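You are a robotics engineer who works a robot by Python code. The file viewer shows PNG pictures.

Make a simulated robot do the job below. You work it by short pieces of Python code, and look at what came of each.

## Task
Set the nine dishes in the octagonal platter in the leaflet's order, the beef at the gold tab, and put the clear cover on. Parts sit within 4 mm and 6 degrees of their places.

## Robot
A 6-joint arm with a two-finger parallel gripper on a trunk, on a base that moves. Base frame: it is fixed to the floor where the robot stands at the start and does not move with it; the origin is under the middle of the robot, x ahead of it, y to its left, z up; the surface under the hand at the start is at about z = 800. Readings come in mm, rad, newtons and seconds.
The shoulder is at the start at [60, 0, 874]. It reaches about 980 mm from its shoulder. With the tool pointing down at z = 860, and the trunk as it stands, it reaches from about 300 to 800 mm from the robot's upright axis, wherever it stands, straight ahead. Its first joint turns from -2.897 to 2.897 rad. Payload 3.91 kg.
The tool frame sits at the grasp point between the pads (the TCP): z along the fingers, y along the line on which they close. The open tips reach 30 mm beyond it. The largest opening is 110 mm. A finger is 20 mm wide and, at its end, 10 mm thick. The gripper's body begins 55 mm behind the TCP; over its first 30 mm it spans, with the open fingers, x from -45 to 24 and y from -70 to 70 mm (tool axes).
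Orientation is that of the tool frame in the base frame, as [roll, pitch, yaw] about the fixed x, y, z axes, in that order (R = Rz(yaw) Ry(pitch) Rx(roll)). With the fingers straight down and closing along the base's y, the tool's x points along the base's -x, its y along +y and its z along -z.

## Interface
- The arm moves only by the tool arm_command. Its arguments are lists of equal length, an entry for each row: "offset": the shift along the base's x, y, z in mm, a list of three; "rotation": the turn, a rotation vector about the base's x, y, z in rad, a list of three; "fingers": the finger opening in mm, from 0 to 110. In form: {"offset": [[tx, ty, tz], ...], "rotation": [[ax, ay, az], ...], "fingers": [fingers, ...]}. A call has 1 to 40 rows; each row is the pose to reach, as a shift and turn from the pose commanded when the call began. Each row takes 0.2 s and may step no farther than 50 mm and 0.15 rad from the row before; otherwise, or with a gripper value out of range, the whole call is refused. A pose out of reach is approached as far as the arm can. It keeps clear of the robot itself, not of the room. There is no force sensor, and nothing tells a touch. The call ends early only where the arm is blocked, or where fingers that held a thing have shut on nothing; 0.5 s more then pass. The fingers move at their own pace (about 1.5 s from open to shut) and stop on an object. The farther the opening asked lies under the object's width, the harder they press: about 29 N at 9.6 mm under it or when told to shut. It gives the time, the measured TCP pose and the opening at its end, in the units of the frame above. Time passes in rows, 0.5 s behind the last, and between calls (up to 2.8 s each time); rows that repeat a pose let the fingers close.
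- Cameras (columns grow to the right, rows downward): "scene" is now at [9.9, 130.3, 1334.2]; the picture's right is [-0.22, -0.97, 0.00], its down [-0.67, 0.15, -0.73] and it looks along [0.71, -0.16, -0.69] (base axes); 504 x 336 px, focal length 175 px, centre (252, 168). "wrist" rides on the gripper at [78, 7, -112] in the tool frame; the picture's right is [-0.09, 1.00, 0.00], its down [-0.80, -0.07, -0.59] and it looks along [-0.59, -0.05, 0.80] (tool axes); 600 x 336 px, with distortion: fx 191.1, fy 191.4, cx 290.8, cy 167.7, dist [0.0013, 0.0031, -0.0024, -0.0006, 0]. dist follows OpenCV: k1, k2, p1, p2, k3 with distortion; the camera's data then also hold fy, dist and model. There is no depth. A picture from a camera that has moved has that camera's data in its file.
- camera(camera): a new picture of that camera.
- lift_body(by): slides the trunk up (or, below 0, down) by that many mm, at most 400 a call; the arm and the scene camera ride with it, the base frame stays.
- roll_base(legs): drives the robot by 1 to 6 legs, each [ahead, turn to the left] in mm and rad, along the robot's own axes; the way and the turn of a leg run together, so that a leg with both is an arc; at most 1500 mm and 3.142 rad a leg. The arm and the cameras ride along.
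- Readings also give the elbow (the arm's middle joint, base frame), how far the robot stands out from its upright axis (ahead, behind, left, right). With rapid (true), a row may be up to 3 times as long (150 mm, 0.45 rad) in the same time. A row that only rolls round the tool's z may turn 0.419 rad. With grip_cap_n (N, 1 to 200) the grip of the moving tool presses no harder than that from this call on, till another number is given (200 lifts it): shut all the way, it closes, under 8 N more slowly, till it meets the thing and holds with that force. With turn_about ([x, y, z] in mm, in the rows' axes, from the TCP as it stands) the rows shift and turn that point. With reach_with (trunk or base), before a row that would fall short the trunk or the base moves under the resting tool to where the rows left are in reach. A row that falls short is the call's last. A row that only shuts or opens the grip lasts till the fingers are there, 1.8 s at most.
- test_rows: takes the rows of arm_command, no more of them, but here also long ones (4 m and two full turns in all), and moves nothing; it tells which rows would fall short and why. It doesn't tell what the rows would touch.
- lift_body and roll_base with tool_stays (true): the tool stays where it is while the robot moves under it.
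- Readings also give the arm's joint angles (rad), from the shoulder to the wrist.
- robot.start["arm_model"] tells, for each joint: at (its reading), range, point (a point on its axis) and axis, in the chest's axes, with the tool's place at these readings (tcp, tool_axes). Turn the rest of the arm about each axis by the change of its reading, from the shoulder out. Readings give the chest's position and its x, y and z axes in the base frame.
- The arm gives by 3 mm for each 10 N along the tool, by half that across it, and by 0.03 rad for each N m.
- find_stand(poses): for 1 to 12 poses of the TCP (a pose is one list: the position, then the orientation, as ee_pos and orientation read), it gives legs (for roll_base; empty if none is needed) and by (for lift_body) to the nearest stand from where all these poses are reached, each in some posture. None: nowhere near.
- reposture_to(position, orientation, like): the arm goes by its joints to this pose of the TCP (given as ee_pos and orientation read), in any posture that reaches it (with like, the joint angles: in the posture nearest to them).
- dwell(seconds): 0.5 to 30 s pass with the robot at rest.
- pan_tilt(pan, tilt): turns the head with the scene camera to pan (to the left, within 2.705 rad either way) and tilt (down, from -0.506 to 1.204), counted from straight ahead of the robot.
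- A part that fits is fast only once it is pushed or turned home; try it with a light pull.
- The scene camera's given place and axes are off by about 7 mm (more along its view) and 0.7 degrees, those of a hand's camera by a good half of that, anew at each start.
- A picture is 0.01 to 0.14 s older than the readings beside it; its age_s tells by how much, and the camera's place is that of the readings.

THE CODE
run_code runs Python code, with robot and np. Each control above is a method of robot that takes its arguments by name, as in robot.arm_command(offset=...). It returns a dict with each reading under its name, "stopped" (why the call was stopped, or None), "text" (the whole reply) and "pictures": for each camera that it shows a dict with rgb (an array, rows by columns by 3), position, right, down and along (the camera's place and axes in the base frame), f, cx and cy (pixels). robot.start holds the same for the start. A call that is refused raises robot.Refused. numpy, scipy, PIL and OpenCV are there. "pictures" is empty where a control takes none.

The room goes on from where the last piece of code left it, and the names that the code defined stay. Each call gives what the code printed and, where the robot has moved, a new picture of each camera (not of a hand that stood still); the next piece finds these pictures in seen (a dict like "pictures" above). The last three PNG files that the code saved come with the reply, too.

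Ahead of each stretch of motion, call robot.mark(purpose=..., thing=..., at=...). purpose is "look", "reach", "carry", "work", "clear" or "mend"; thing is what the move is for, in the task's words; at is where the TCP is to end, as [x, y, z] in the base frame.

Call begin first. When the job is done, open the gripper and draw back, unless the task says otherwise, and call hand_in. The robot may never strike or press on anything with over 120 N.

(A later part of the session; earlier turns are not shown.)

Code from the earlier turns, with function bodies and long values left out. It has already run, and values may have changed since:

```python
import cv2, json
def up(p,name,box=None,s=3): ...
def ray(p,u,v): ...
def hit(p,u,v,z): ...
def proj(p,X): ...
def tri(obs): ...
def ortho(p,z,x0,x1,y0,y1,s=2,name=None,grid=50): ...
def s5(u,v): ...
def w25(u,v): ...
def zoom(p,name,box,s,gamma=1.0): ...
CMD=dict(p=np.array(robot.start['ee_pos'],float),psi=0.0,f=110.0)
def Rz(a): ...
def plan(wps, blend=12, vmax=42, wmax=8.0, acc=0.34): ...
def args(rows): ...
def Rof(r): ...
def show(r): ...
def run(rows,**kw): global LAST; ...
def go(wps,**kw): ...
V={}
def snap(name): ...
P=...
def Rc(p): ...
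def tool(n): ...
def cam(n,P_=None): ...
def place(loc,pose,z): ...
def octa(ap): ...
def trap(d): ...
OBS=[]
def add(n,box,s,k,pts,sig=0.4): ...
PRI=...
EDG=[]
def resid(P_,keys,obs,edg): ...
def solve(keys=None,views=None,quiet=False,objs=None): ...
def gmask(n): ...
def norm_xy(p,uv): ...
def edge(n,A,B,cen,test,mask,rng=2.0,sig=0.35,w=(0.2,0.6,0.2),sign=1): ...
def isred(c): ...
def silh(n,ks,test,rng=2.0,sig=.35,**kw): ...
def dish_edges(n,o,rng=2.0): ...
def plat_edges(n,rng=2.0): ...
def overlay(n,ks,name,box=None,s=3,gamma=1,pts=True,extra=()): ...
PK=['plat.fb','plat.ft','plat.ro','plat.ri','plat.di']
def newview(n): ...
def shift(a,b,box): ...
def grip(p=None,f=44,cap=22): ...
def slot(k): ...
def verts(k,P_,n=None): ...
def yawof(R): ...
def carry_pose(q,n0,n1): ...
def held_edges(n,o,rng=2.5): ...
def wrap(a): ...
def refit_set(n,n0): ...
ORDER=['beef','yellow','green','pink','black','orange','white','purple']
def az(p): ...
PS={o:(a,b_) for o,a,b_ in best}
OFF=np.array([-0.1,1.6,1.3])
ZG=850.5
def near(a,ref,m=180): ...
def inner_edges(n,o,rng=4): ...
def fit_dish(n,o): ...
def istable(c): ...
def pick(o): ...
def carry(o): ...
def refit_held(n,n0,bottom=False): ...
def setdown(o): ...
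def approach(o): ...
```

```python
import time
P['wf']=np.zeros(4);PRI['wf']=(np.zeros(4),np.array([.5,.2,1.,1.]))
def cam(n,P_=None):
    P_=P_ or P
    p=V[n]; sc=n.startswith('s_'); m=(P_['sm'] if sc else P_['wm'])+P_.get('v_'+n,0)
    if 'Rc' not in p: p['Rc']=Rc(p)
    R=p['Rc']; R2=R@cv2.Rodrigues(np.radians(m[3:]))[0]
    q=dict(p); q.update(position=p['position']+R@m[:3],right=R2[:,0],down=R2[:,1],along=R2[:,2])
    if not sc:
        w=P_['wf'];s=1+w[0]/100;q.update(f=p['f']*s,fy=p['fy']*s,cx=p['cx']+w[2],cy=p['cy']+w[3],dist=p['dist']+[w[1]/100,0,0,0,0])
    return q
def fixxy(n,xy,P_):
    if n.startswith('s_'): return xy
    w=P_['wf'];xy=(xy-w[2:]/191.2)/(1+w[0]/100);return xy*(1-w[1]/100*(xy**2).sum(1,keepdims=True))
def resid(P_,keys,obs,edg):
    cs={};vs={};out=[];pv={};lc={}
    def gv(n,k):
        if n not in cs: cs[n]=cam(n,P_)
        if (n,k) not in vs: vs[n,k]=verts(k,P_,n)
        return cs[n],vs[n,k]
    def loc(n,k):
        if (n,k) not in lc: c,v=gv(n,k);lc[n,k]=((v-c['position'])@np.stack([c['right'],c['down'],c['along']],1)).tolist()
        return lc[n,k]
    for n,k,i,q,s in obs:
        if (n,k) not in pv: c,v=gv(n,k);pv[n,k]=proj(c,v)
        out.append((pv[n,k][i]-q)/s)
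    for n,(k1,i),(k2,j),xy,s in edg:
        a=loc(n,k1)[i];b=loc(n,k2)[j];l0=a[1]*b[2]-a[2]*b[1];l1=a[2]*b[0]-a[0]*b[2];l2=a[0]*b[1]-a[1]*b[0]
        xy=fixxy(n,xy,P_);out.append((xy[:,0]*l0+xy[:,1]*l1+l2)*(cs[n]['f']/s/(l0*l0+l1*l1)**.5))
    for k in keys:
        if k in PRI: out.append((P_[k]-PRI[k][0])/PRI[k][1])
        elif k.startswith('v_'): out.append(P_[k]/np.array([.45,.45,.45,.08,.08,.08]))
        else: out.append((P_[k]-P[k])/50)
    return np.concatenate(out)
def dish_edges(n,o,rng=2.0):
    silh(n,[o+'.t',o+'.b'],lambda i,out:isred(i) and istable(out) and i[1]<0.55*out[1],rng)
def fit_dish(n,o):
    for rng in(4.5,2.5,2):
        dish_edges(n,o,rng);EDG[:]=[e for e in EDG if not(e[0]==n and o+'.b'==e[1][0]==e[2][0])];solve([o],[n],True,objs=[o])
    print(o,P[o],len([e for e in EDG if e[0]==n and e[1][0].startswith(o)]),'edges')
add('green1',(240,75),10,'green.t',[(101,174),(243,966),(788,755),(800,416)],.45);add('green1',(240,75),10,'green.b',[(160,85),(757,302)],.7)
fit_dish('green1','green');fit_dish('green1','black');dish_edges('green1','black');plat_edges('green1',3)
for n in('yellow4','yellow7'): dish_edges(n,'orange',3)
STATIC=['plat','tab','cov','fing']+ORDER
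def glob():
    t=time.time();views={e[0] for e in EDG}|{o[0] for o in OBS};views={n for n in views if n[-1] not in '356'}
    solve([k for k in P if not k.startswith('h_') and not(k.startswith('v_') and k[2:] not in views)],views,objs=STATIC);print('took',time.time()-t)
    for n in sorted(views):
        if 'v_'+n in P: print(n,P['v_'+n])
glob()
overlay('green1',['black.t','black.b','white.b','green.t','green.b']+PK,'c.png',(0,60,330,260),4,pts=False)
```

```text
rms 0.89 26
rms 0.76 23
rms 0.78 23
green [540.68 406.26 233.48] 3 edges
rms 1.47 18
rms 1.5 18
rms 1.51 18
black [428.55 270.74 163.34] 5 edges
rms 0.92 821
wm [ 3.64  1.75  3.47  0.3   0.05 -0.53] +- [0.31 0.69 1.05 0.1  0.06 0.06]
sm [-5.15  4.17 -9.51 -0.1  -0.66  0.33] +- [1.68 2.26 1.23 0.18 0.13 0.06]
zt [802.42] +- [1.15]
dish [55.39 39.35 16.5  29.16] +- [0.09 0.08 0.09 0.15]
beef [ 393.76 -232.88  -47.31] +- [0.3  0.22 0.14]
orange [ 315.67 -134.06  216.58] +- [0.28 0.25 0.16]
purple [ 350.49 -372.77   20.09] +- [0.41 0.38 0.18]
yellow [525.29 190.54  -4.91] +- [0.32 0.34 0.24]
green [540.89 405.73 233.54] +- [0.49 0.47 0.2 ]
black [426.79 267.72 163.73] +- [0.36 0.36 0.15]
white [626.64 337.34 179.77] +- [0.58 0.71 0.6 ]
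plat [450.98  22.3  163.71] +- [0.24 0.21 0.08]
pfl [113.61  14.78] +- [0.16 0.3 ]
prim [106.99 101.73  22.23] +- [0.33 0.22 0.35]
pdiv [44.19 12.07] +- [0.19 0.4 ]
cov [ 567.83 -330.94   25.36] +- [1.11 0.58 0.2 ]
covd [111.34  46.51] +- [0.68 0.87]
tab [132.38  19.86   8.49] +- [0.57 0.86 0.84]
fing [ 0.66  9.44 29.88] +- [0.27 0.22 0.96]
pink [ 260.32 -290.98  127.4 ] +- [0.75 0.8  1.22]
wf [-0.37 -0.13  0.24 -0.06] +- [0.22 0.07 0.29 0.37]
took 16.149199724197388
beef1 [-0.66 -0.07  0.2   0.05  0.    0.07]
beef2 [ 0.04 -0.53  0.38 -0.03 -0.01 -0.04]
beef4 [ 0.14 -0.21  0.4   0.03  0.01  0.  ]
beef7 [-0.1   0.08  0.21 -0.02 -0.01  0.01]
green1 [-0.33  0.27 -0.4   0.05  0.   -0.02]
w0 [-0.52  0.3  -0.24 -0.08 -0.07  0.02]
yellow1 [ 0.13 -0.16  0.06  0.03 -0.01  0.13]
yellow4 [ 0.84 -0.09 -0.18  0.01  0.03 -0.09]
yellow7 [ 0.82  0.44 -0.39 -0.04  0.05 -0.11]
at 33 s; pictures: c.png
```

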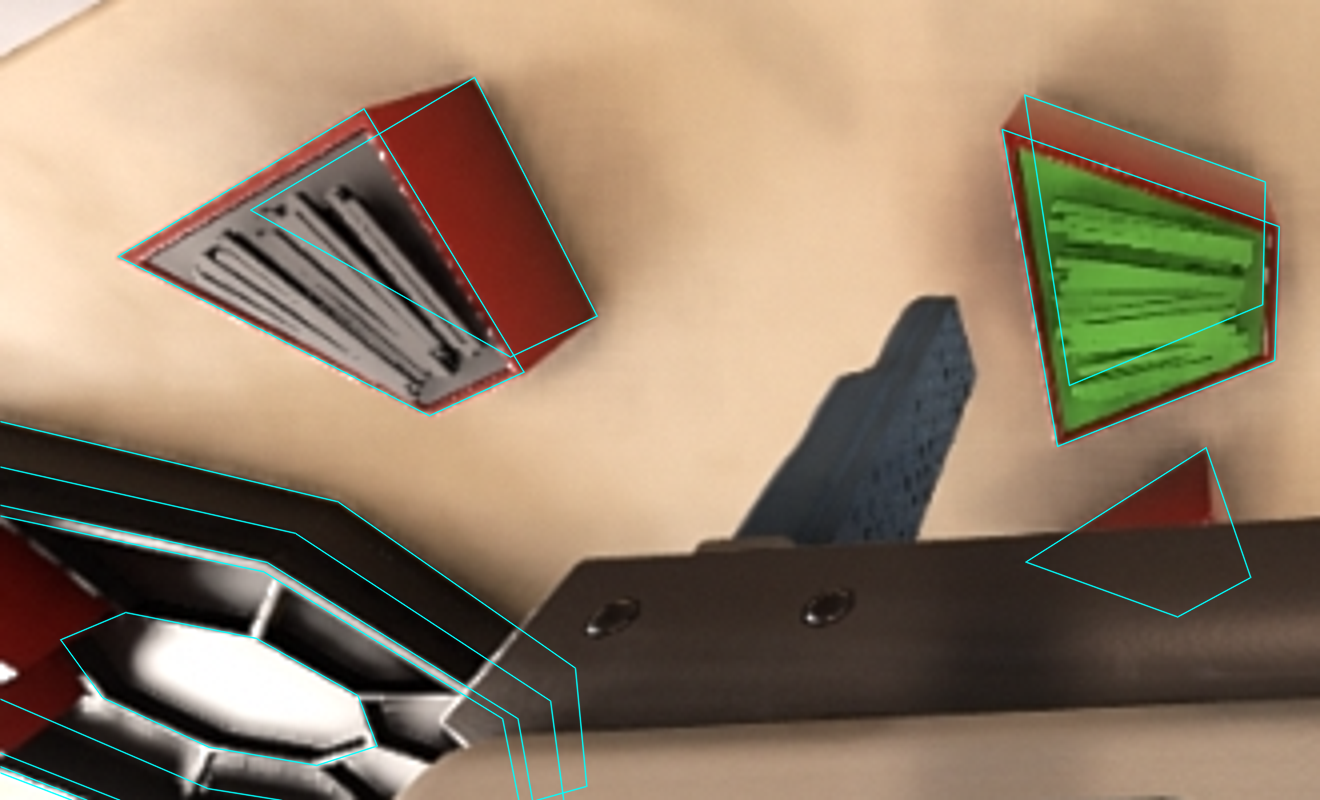

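```python
RS=73.1
pick('green');overlay('green3',['h_green3.t','h_green3.b'],'b.png',(210,65,370,205),6)
carry('green')
```

```text
corr [ 3.62 -0.9 ] -1.2813348653436378 off [-3.09  2.95 -0.61]
t 34.7 ee [544.4, 404.7, 849.2] err [ 0.42  1.92 -0.3 ] roterr [0.03 0.19 0.11] gap 55.4 stop None 
  q [-0.696, 0.661, 0.0, 1.314, 0.002, 1.168, 1.326] chest [-0.1, -0.1, 873.4] base [3.3, -0.5, -0.005]
rms 0.64 11
rms 0.62 11
rms 0.68 11
h_green3 [543.09 405.99 233.85   0.16] 3 edges
in hand [ 0.83  0.69 27.93] -0.03611002595800983
18 every row is in reach
t 38.6 ee [429.0, -49.7, 878.7] err [-2.22  0.58  2.2 ] roterr [-0.16 -0.01 -0.27] gap 55.4 stop None 
  q [0.133, 0.038, 0.0, 2.166, -0.003, 0.937, 0.161] chest [-0.1, -0.1, 873.4] base [3.3, -0.5, -0.005]
rms 0.66 19
rms 0.82 23
pred [428.98 -49.68 253.24  28.22]
rms 1.7 18
rms 1.72 18
fit [428.98 -49.49 253.04  28.99] view [-0.1   0.39 -1.24  0.01  0.03 -0.01]
slot [430.47 -47.86 253.71] off [-1.21 -0.27  0.7 ]
at 39 s; pictures: scene, wrist, b.png, a.png
```

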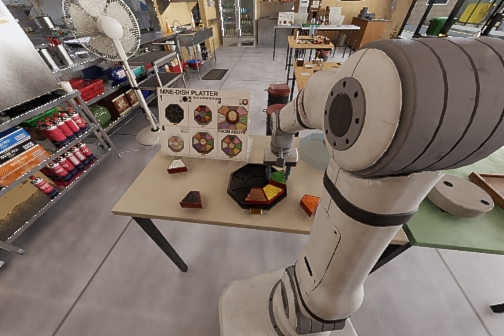

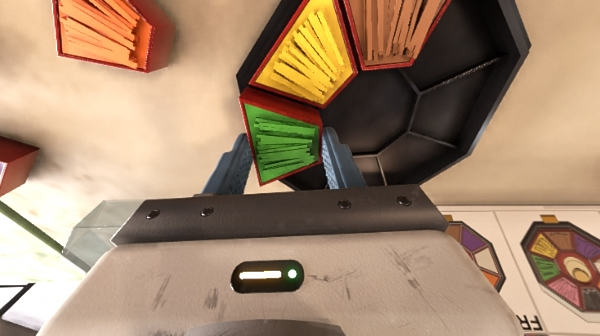

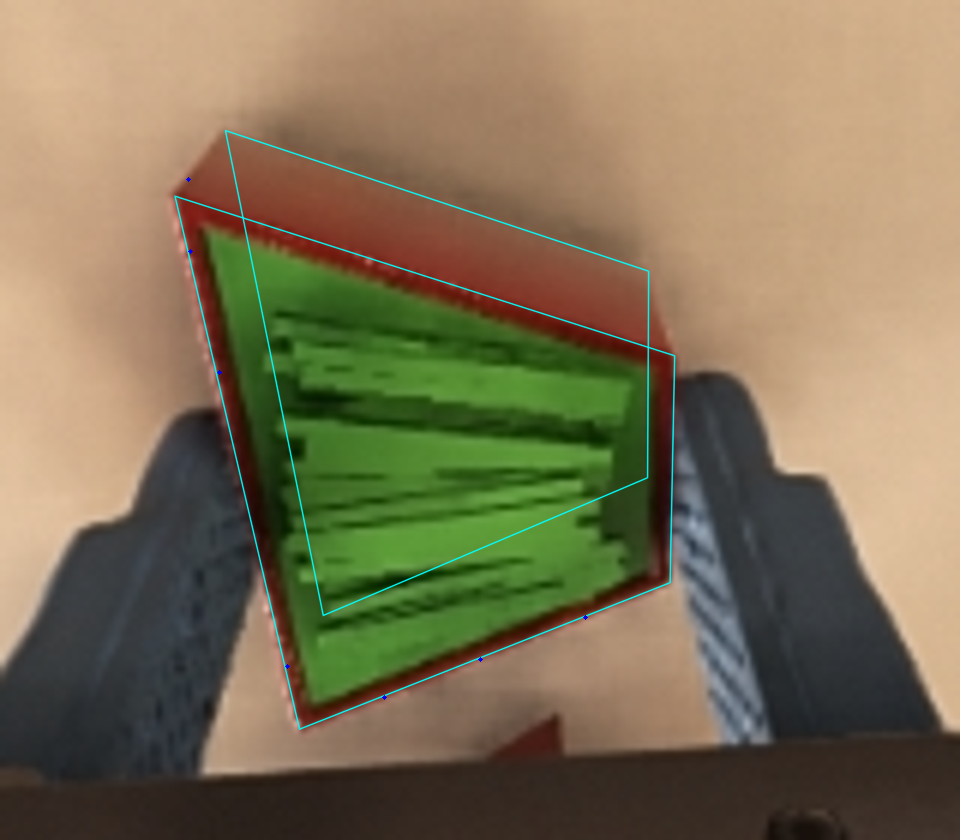

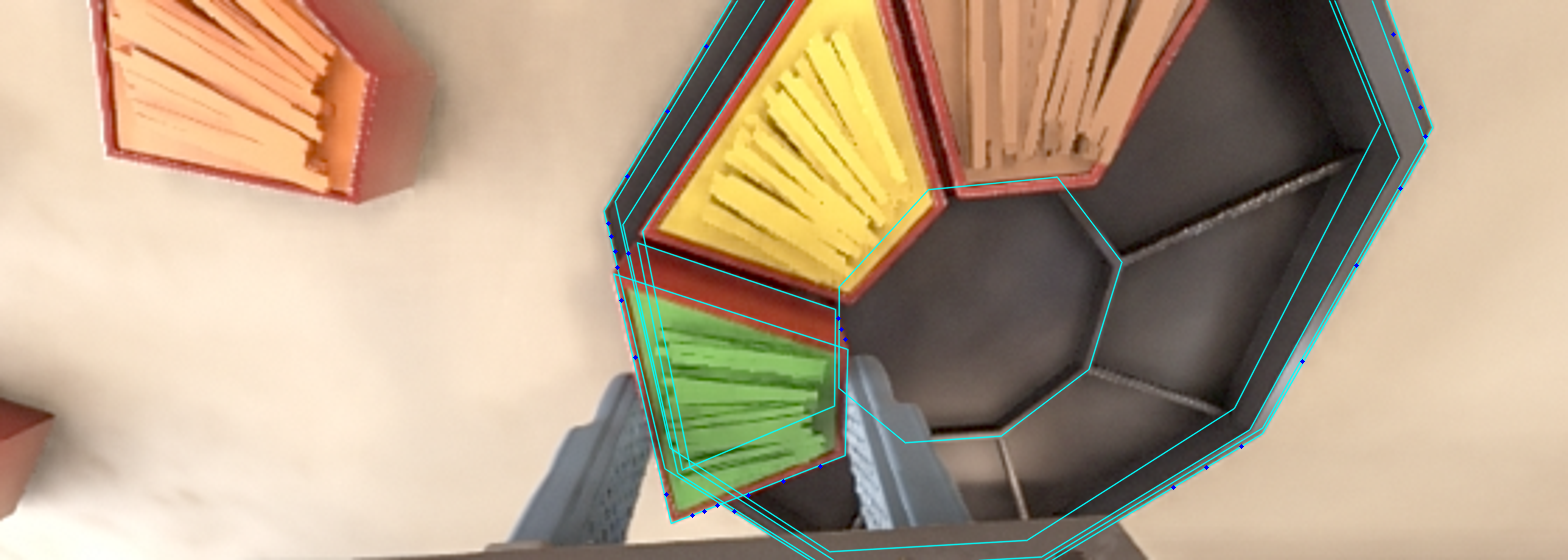

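```python
def newview(n):
    snap(n);P['v_'+n]=np.zeros(6);PRI['v_'+n]=(np.zeros(6),np.array([.8,.8,.8,.1,.1,.1]))
def setdown(o,gain=0.85):
    k=ORDER.index(o);s=slot(k);q=P['h_'+o+'4'];d=s[:2]-q[:2];da=wrap(s[2]-q[2]);print('corr',d,da)
    assert np.linalg.norm(d)<4 and abs(da)<1.5
    p=CMD['p']+np.r_[d*gain,0];psi=CMD['psi']+da*gain;dz=CMD['p'][2]-857.0
    robot.mark(purpose='carry',thing=o+' dish',at=(p-[0,0,dz]).tolist())
    run(np.array([np.r_[p-[0,0,dz*f],psi,44] for f in(0.06,0.28,0.6,0.87,1)]))
    newview(o+'6');refit_held(o+'6',o+'4');q=P['h_'+o+'6'];print('rest',q[:2]-s[:2],q[3])
    overlay(o+'6',PK+['h_'+o+'6.t'],'b.png',(20,0,580,200),2.8,.6,pts=False)
    assert q[3]<10.2 and np.linalg.norm(q[:2]-s[:2])<2.2
    letgo(o)
def letgo(o):
    k=ORDER.index(o);s=slot(k)
    robot.mark(purpose='clear',thing=o+' dish',at=CMD['p'].tolist())
    run(np.array([np.r_[CMD['p'],CMD['psi'],68]]))
    newview(o+'7');refit_set(o+'7',o+'6');print('slot',s)
    overlay(o+'7',PK,'b.png',(20,0,580,200),2.8,.6,pts=False,extra=[place(trap(P['dish']),slot(j),P['zt'][0]+8+P['dish'][3]) for j in range(k+1)])
setdown('green')
```

```text
corr [1.49 1.63] 0.6704944744548982
t 39.9 ee [432.3, -49.0, 858.6] err [-0.19 -0.11  1.6 ] roterr [-0.23 -0.05 -0.32] gap 55.4 stop None 
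  q [0.127, 0.072, 0.0, 2.19, -0.005, 0.88, 0.159] chest [0.0, -0.1, 873.4] base [3.3, -0.5, -0.005]
rms 0.77 23
rms 1.05 22
pred [431.11 -47.46 253.47   9.88]
rms 1.26 13
rms 1.17 13
fit [430.62 -47.58 253.9   10.65] view [-0.09 -0.81 -0.28  0.09  0.03 -0.08]
rest [0.15 0.28] 10.647788588140275
Traceback (most recent call last):
  File "code24", line 20, in <module>
    setdown('green')
    ~~~~~~~^^^^^^^^^
  File "code24", line 12, in setdown
    assert q[3]<10.2 and np.linalg.norm(q[:2]-s[:2])<2.2
           ^^^^^^^^^^^^^^^^^^^^^^^^^^^^^^^^^^^^^^^^^^^^^
AssertionError
at 40 s; pictures: scene, wrist, b.png
```

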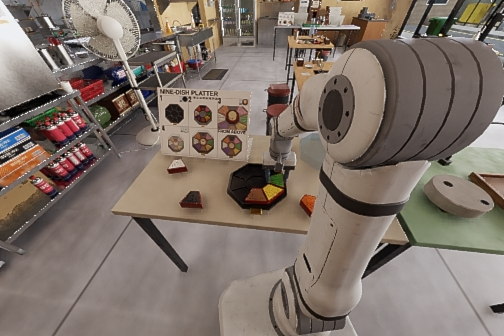

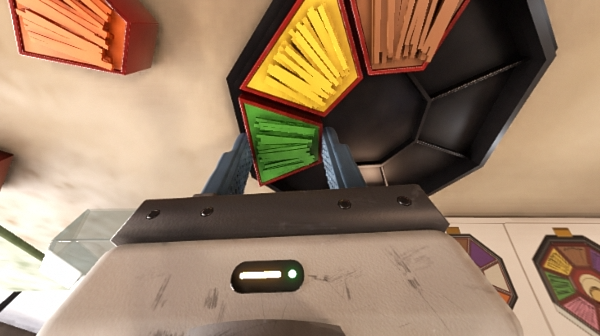

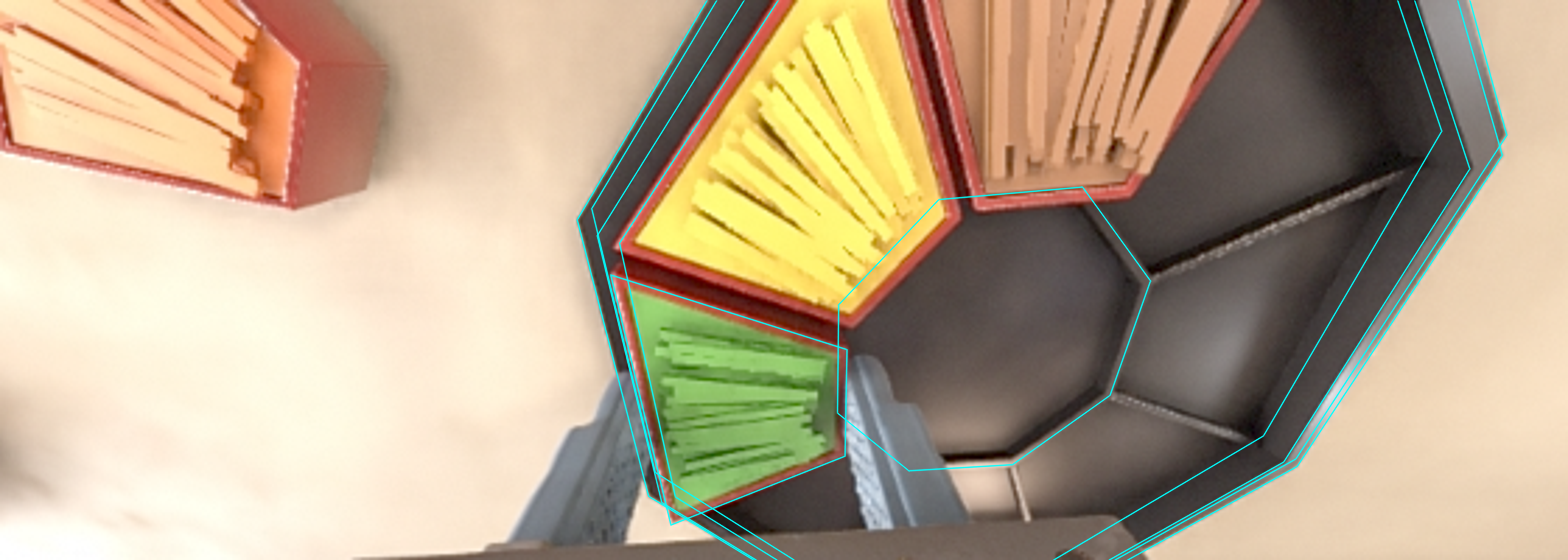

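```python
letgo('green')
print(shift(V['green6'],V['green7'],(255,110,315,160)),shift(V['green6'],V['green7'],(280,30,350,95)))
def slots_ov(n,ks,name,box,s):
    overlay(n,['plat.ft'],name,box,s,.7,pts=False,extra=[place(trap(P['dish']),slot(j),P['zt'][0]+8+P['dish'][3]) for j in ks])
slots_ov('green7',range(3),'a.png',(215,0,480,195),5.5)
```

```text
t 40.7 ee [432.3, -48.9, 858.6] err [-0.19 -0.01  1.6 ] roterr [-0.17 -0.07  0.19] gap 68.3 stop None 
  q [0.127, 0.072, 0.0, 2.19, -0.005, 0.88, 0.15] chest [-0.1, -0.1, 873.4] base [3.3, -0.5, -0.005]
rms 0.6 33
rms 0.92 37
set [430.2  -47.35 254.54   9.8 ] view [ 0.42  0.43 -0.74  0.03  0.04 -0.  ]
slot [430.47 -47.86 253.71]
[-0.08 -0.49] [0.65 0.19]
at 41 s; pictures: scene, wrist, b.png, a.png
```

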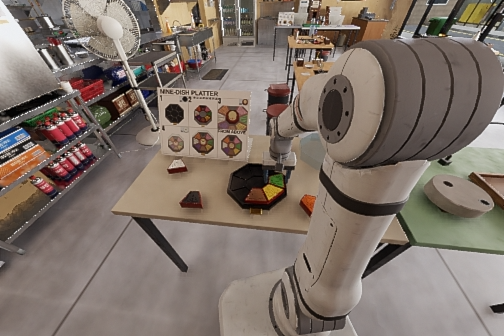

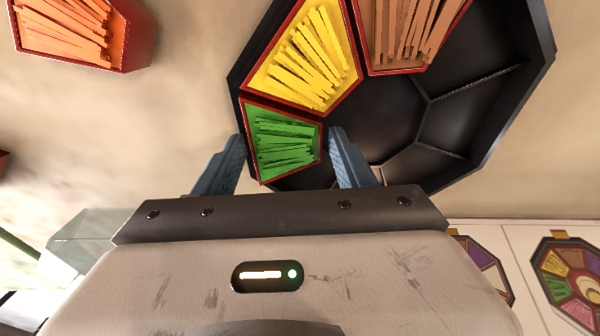

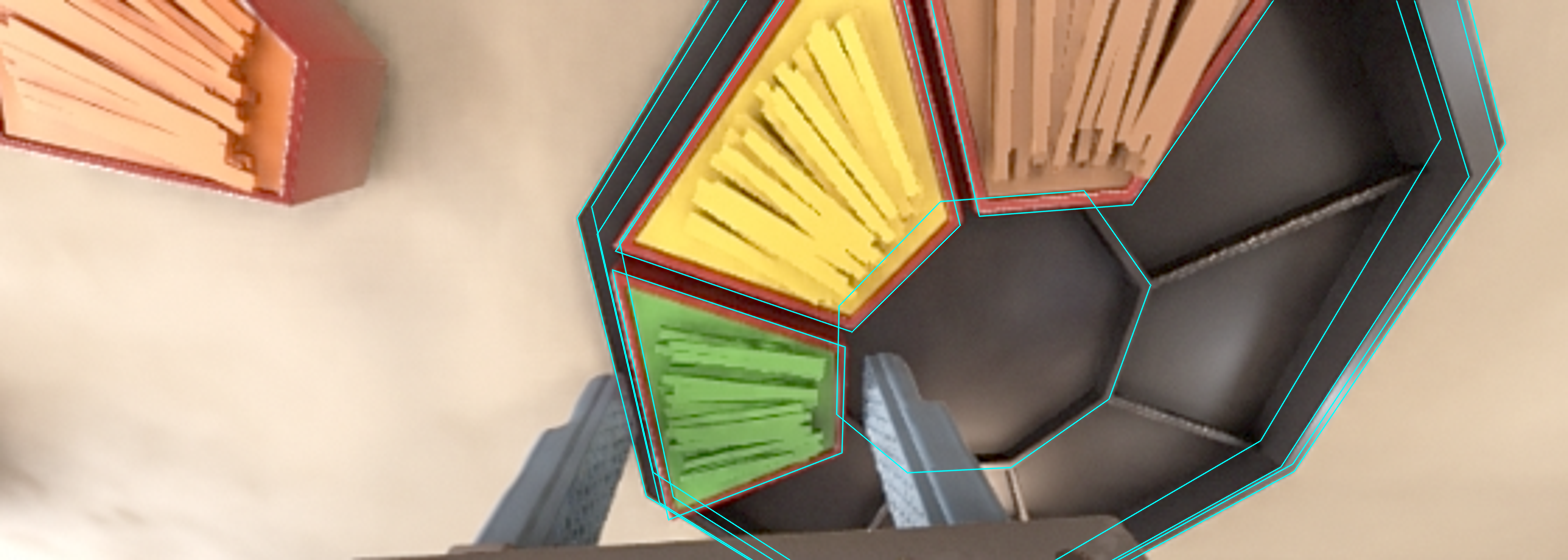

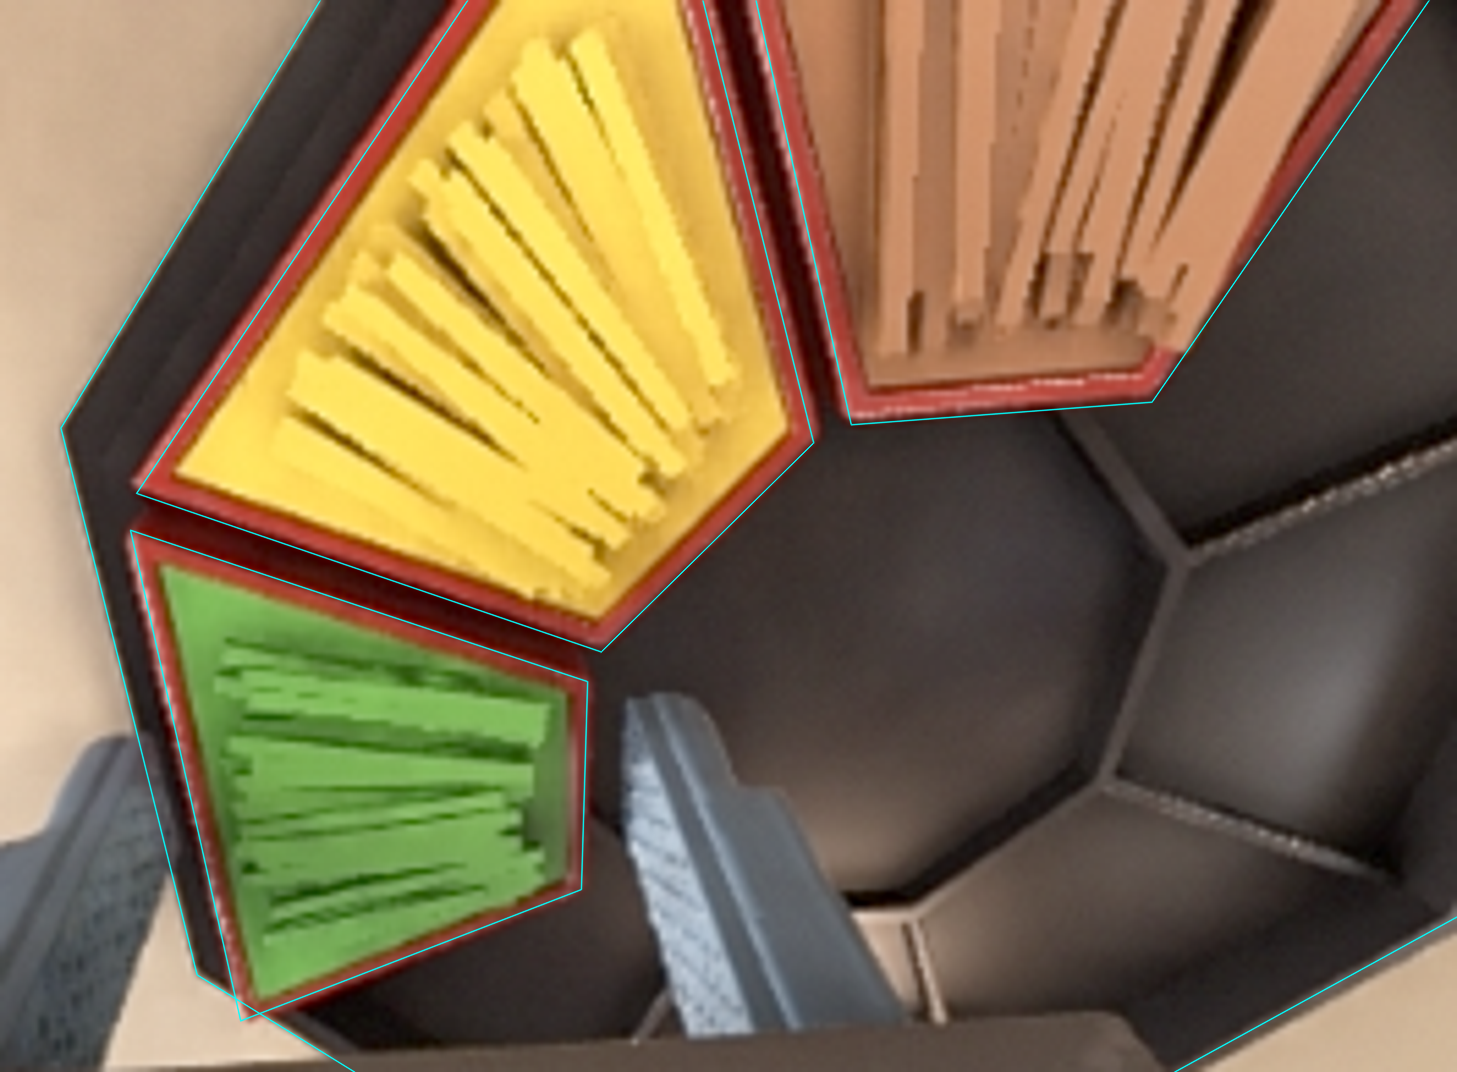

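```python
approach('pink');overlay('pink1',['pink.t','pink.b'],'a.png',(230,70,340,185),8)
```

```text
21 every row is in reach
t 45.1 ee [259.7, -289.9, 878.8] err [-0.72  2.68  0.8 ] roterr [ 0.26 -0.09  0.07] gap 74.1 stop None 
  q [0.969, -0.012, 0.0, 2.22, 0.005, 0.934, 1.517] chest [-0.2, -0.1, 873.4] base [3.3, -0.5, -0.005]
before [ 260.32 -290.98  127.4 ]
rms 0.48 12
rms 0.71 13
rms 0.73 13
pink [ 258.99 -289.79  127.51] 4 edges
at 45 s; pictures: scene, wrist, a.png
```

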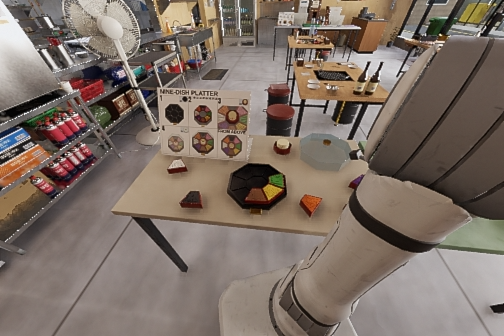

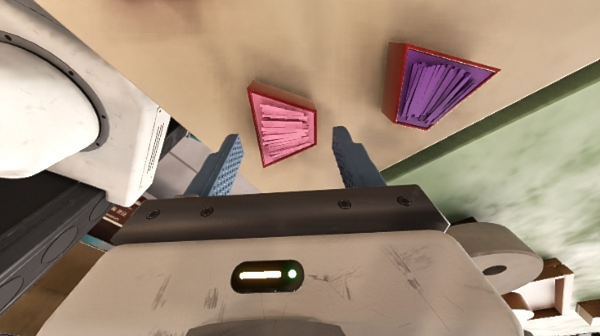

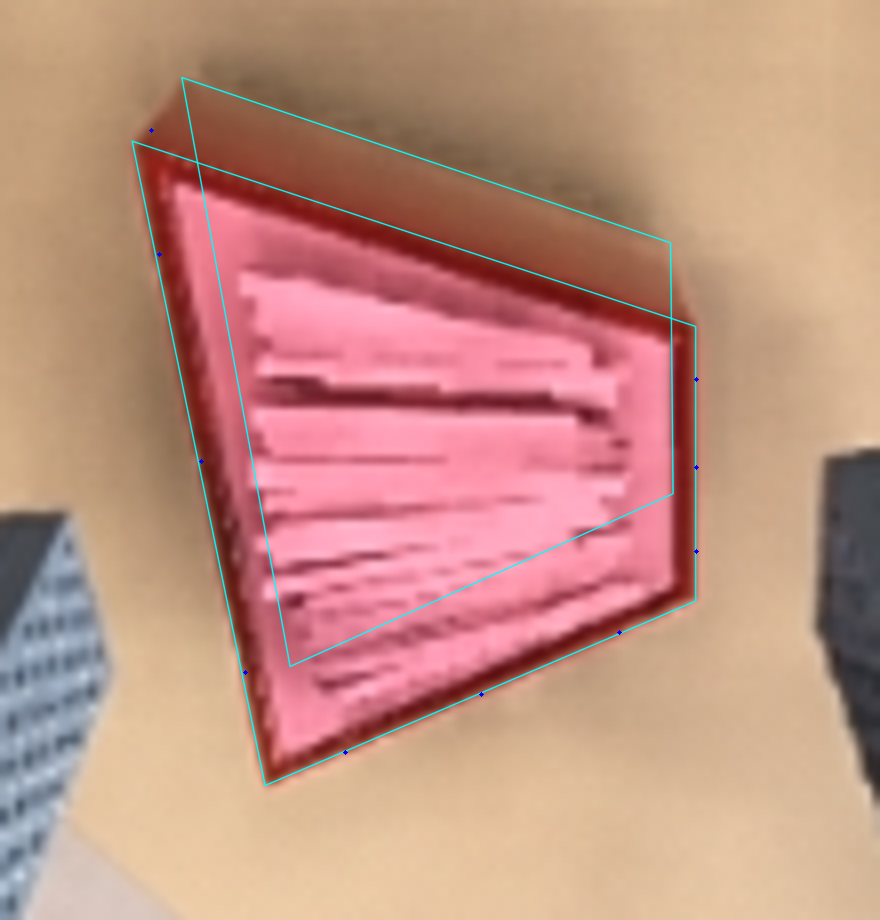

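```python
def refit_held(n,n0):
    o='h_'+n;P[o]=carry_pose(P['h_'+n0],n0,n)
    for rng in(3.5,2.5,2): plat_edges(n,rng);solve(['v_'+n],[n],True,objs=['plat'])
    dv=cam(n)['position']-cam(n,dict(P,**{'v_'+n:np.zeros(6)}))['position'];dv0=cam(n0)['position']-cam(n0,dict(P,**{'v_'+n0:np.zeros(6)}))['position']
    dv=dv-tool(n)[1]@tool(n0)[1].T@dv0
    P[o]=P[o]+[dv[0],dv[1],0,dv[2]]
    PRI[o]=(P[o].copy(),np.array([.5,.5,.3,.08]));print('pred',P[o])
    for it in range(2):
        held_edges(n,o);EDG[:]=[e for e in EDG if not(e[0]==n and o+'.b'==e[1][0]==e[2][0])]
        solve([o],[n],True,objs=[o])
    print('fit',P[o],'view',P['v_'+n])
dish_edges('pink1','purple',3)
pick('pink');overlay('pink3',['h_pink3.t','h_pink3.b'],'b.png',(210,65,370,205),5)
carry('pink')
```

```text
corr [0.22 0.44] 0.07356504568770106 off [-1.65  2.34  1.4 ]
t 47.2 ee [259.5, -291.3, 850.7] err [-1.13  0.83  1.2 ] roterr [ 0.26 -0.09 -0.  ] gap 55.2 stop None 
  q [0.97, 0.033, 0.0, 2.26, 0.005, 0.848, 1.515] chest [-0.2, -0.1, 873.4] base [3.3, -0.5, -0.005]
rms 0.67 11
rms 0.61 11
rms 0.63 11
h_pink3 [ 260.14 -290.33  127.48   -0.13] 3 edges
in hand [ 0.29  0.41 28.07] 0.13812399581473755
28 every row is in reach
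t 53.2 ee [486.9, -42.1, 876.0] err [ 0.2   1.48 -0.5 ] roterr [-0.11  0.01 -0.2 ] gap 55.3 stop None 
  q [0.099, 0.168, 0.0, 2.011, 0.0, 0.965, -0.595] chest [-0.1, -0.1, 873.4] base [3.3, -0.5, -0.005]
rms 3.96 17
rms 0.46 17
rms 0.44 18
pred [486.06 -42.87 298.46  26.13]
rms 1.4 16
rms 1.37 16
fit [486.03 -42.76 298.56  26.23] view [ 0.   -0.79 -0.94  0.04  0.03 -0.03]
slot [486.09 -41.81 298.71] off [ 0.96  0.96 -0.04]
at 53 s; pictures: scene, wrist, b.png, a.png
```

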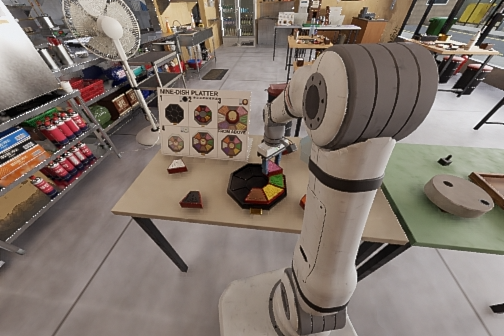

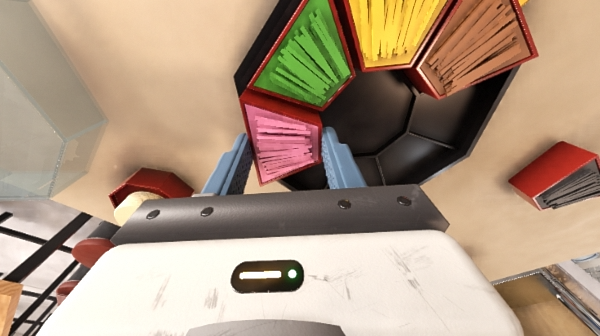

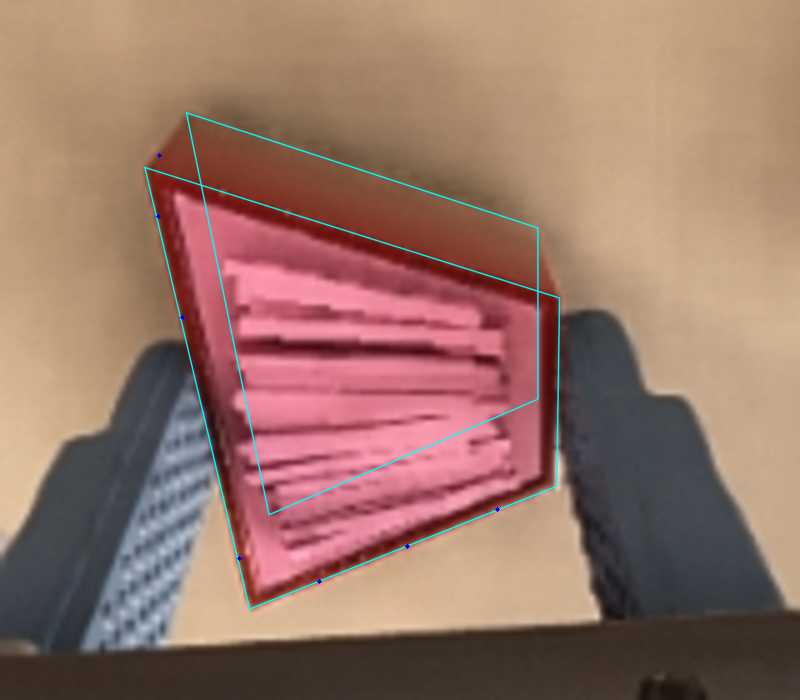

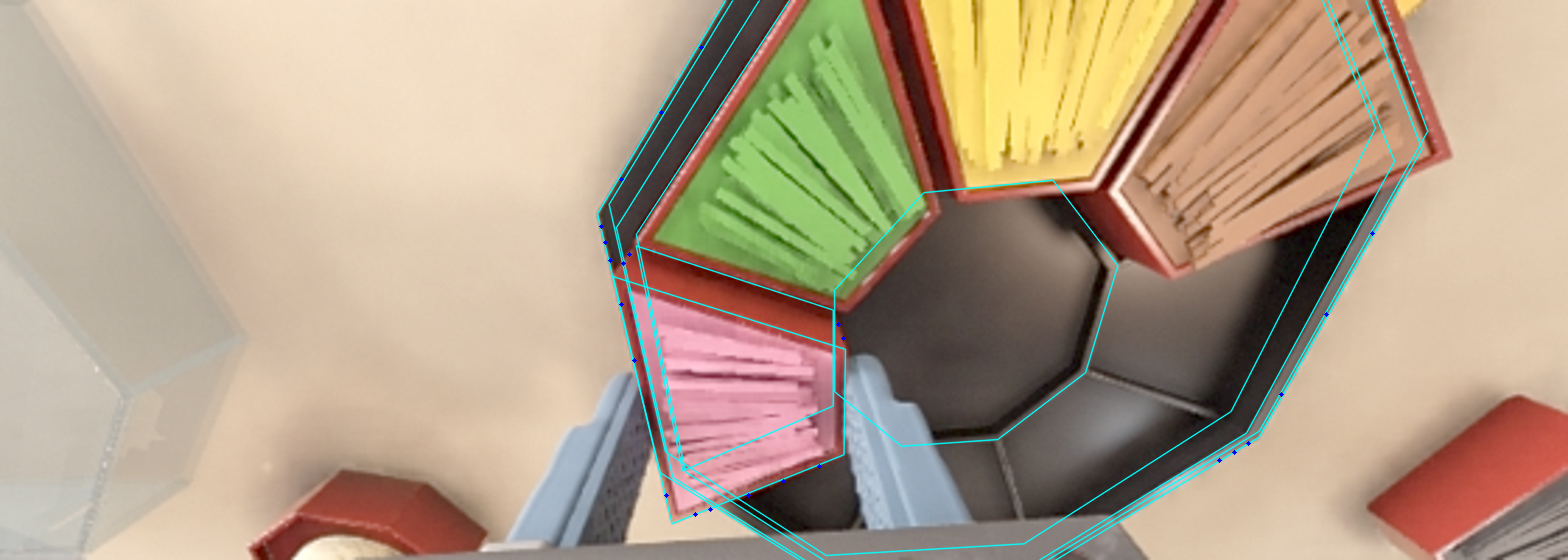

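```python
setdown('pink')
approach('black');overlay('black1',['black.t','black.b'],'a.png',(230,70,340,185),7)
```

```text
corr [0.06 0.95] 0.1527179553345377
t 54.6 ee [487.8, -41.8, 859.0] err [1.05 0.96 2.  ] roterr [-0.03 -0.02  0.07] gap 55.3 stop None 
  q [0.098, 0.19, 0.0, 2.037, -0.002, 0.916, -0.6] chest [-0.2, -0.1, 873.4] base [3.3, -0.5, -0.005]
rms 0.19 16
rms 0.2 18
rms 0.24 18
pred [485.62 -41.62 299.08   8.47]
rms 1.04 13
rms 1.11 13
fit [486.27 -41.61 299.35   8.51] view [ 0.2   0.2  -0.28  0.    0.03 -0.03]
rest [0.18 0.2 ] 8.50910579751373
t 55.1 ee [487.9, -41.8, 858.6] err [1.15 0.96 1.6 ] roterr [-0.09  0.08  0.07] gap 68.3 stop None 
  q [0.096, 0.192, 0.0, 2.035, -0.003, 0.918, -0.599] chest [-0.1, -0.1, 873.4] base [3.3, -0.5, -0.005]
rms 0.78 33
rms 0.25 32
set [485.2  -41.9  299.23   9.54] view [ 0.09  0.02  0.01  0.01  0.03 -0.02]
slot [486.09 -41.81 298.71]
13 every row is in reach
t 58.1 ee [428.2, 268.3, 877.3] err [ 1.31  2.18 -0.7 ] roterr [ 0.14 -0.14  0.1 ] gap 74.4 stop None 
  q [-0.632, 0.223, 0.0, 1.932, 0.0, 0.983, -0.656] chest [-0.2, -0.1, 873.4] base [3.3, -0.5, -0.005]
before [426.79 267.72 163.73]
rms 0.16 12
rms 0.12 12
rms 0.12 12
black [427.5  268.79 163.85] 3 edges
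at 58 s; pictures: scene, wrist, b.png, a.png
```

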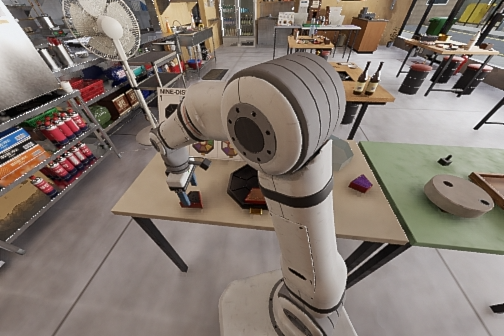

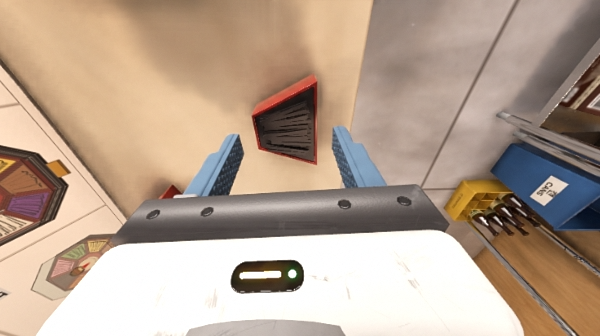

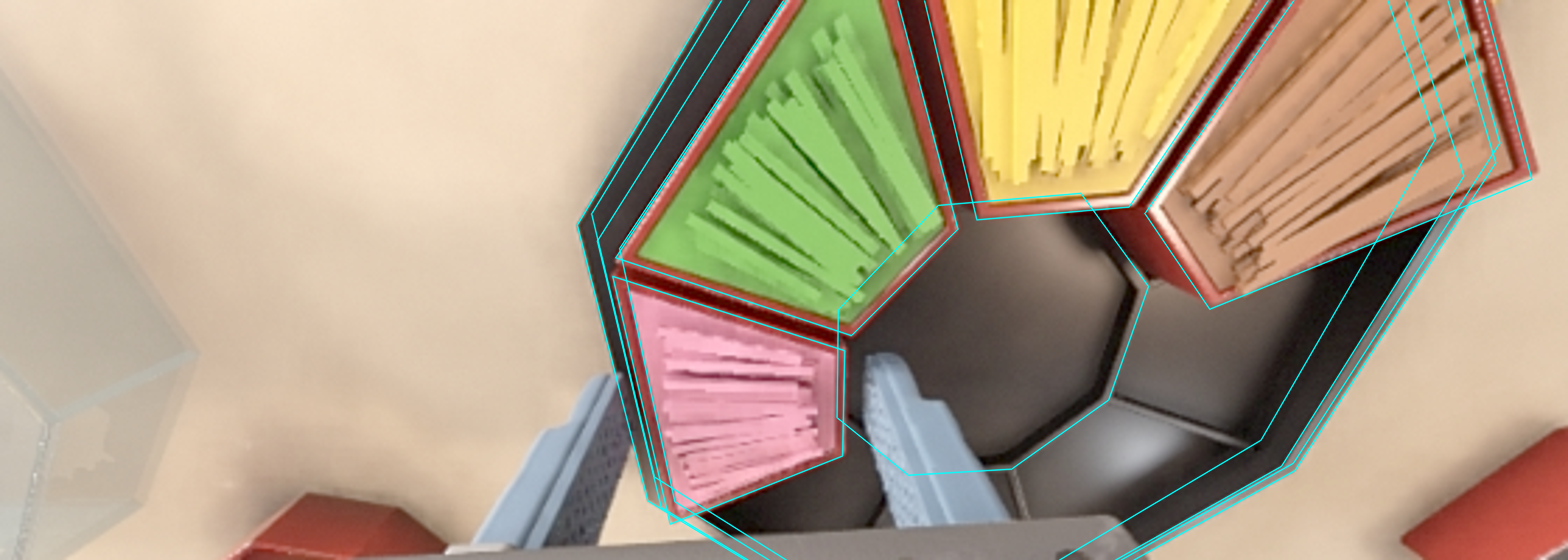

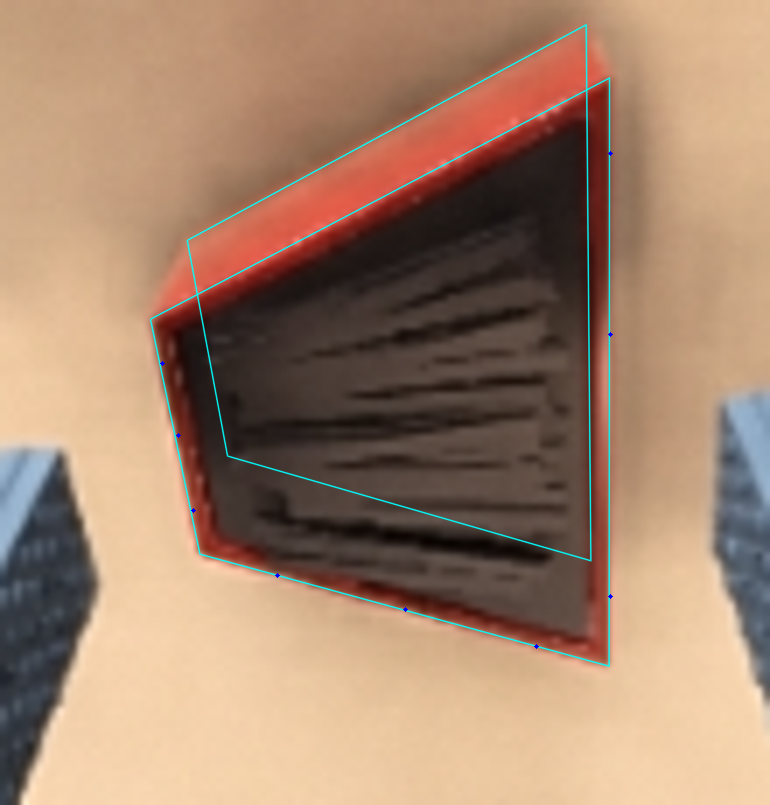

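```python
pick('black');overlay('black3',['h_black3.t','h_black3.b'],'b.png',(210,55,370,205),5)
carry('black')
```

```text
corr [ 0.22 -1.15] 0.07324783088952813 off [ 0.39  3.81 -0.68]
t 60.3 ee [428.1, 267.4, 847.9] err [ 0.99  2.42 -1.6 ] roterr [ 0.25 -0.17  0.03] gap 55.7 stop None 
  q [-0.63, 0.257, 0.0, 1.976, 0.0, 0.906, -0.658] chest [-0.2, -0.1, 873.4] base [3.3, -0.5, -0.005]
rms 0.2 10
rms 0.17 10
rms 0.17 10
h_black3 [427.52 268.96 164.05   0.  ] 2 edges
in hand [-0.14  0.68 25.75] 0.30704092565221686
30 every row is in reach
t 66.6 ee [522.4, 2.7, 875.9] err [ 1.66  2.09 -0.6 ] roterr [ 0.12 -0.    0.05] gap 55.7 stop None 
  q [-0.005, 0.241, 0.0, 1.913, 0.002, 0.988, 1.862] chest [0.0, -0.1, 873.4] base [3.3, -0.5, -0.005]
rms 0.66 17
rms 0.64 17
rms 0.63 17
pred [521.32   3.19 -16.22  27.84]
rms 1.13 14
rms 1.13 15
fit [521.29   3.14 -16.55  27.83] view [ 0.35 -0.04 -0.32  0.    0.03 -0.04]
slot [521.14   1.8  343.71] off [-0.42  2.77 -0.72]
at 67 s; pictures: scene, wrist, b.png, a.png
```

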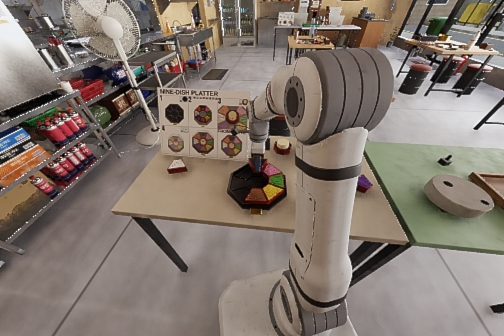

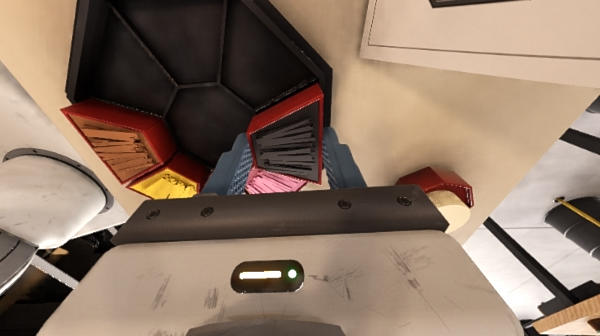

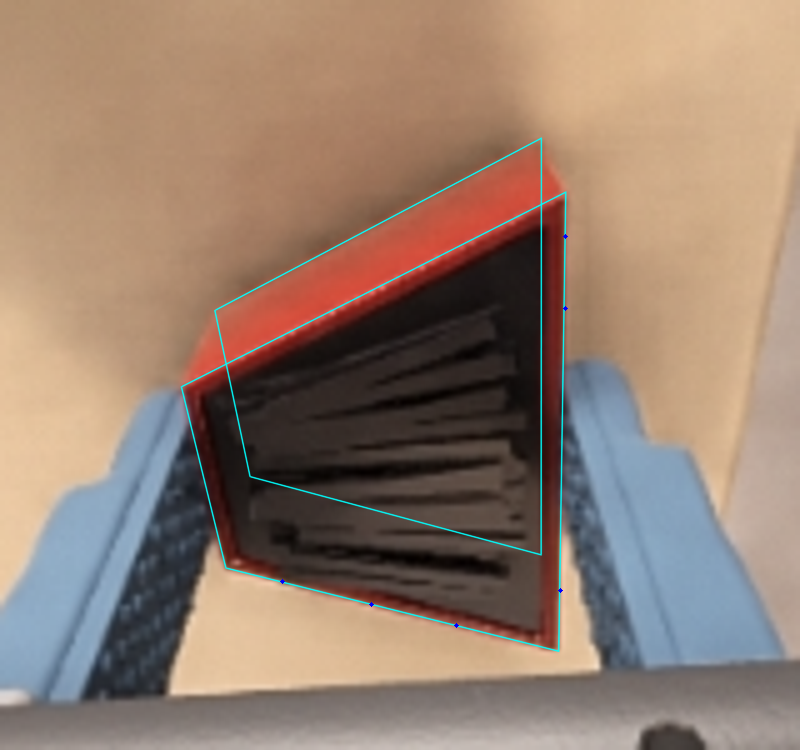

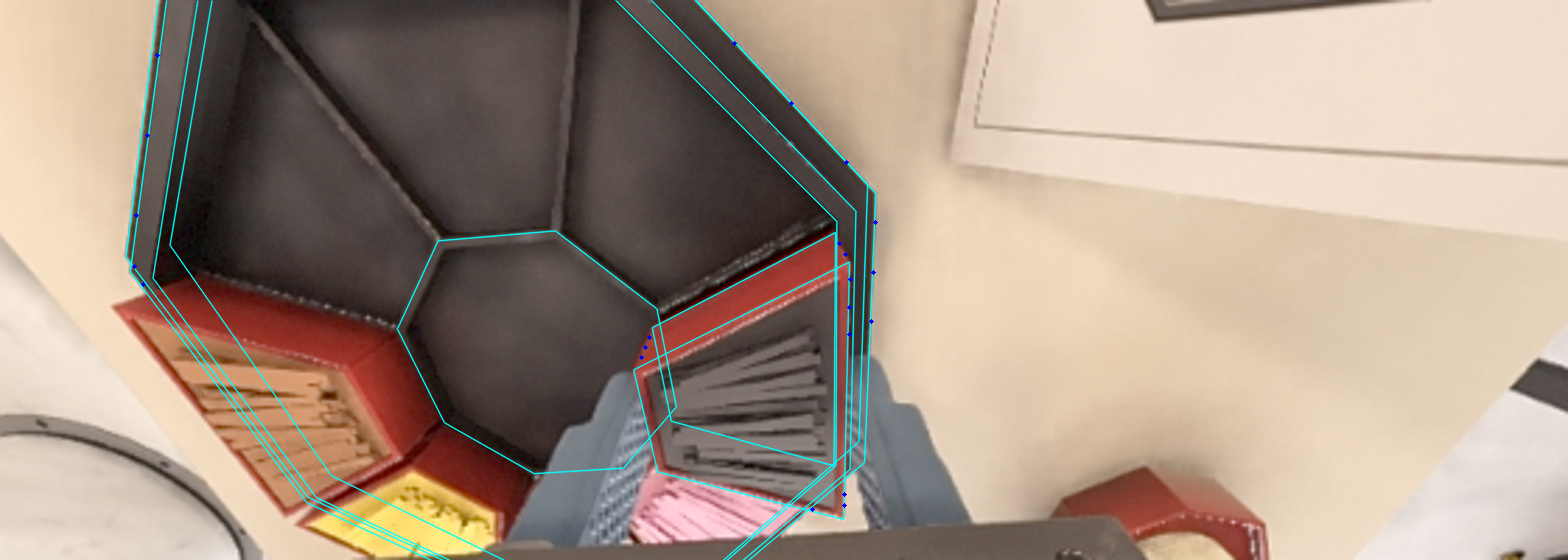

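```python
setdown('black')
approach('orange');overlay('orange1',['orange.t','orange.b'],'a.png',(230,70,340,185),7)
```

```text
corr [-0.15 -1.34] 0.26353614320589713
t 68.0 ee [522.6, 1.6, 857.1] err [1.99 2.13 0.1 ] roterr [ 0.19 -0.15 -0.06] gap 55.7 stop None 
  q [0.0, 0.26, 0.0, 1.941, 0.003, 0.937, 1.855] chest [0.1, 0.0, 873.4] base [3.3, -0.5, -0.005]
rms 0.71 18
rms 0.66 18
rms 0.66 18
pred [521.14   1.16 -16.41   9.36]
rms 0.56 12
rms 1.11 13
fit [521.35   1.43 -16.1    9.37] view [ 0.11 -0.84 -1.32  0.05 -0.02  0.05]
rest [ 0.21 -0.37] 9.371957489299906
t 68.5 ee [520.9, -0.0, 858.0] err [0.29 0.53 1.  ] roterr [ 0.3  -0.18 -0.06] gap 68.4 stop None 
  q [0.0, 0.258, 0.0, 1.943, 0.005, 0.935, 1.855] chest [0.0, -0.1, 873.4] base [3.3, -0.5, -0.005]
rms 0.46 28
rms 0.7 31
set [521.42   2.38 -16.05  10.13] view [-0.96  0.61 -0.93 -0.02  0.02  0.02]
slot [521.14   1.8  343.71]
12 every row is in reach
t 71.2 ee [317.4, -134.1, 879.9] err [1.63 1.56 1.9 ] roterr [-0.2  -0.11 -0.08] gap 74.3 stop None 
  q [0.48, -0.169, 0.0, 2.377, -0.003, 0.93, 0.454] chest [-0.2, 0.0, 873.4] base [3.3, -0.5, -0.005]
before [ 315.67 -134.06  216.58]
rms 0.56 12
rms 0.56 13
rms 0.5 13
orange [ 315.09 -134.08  216.43] 4 edges
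at 71 s; pictures: scene, wrist, b.png, a.png
```

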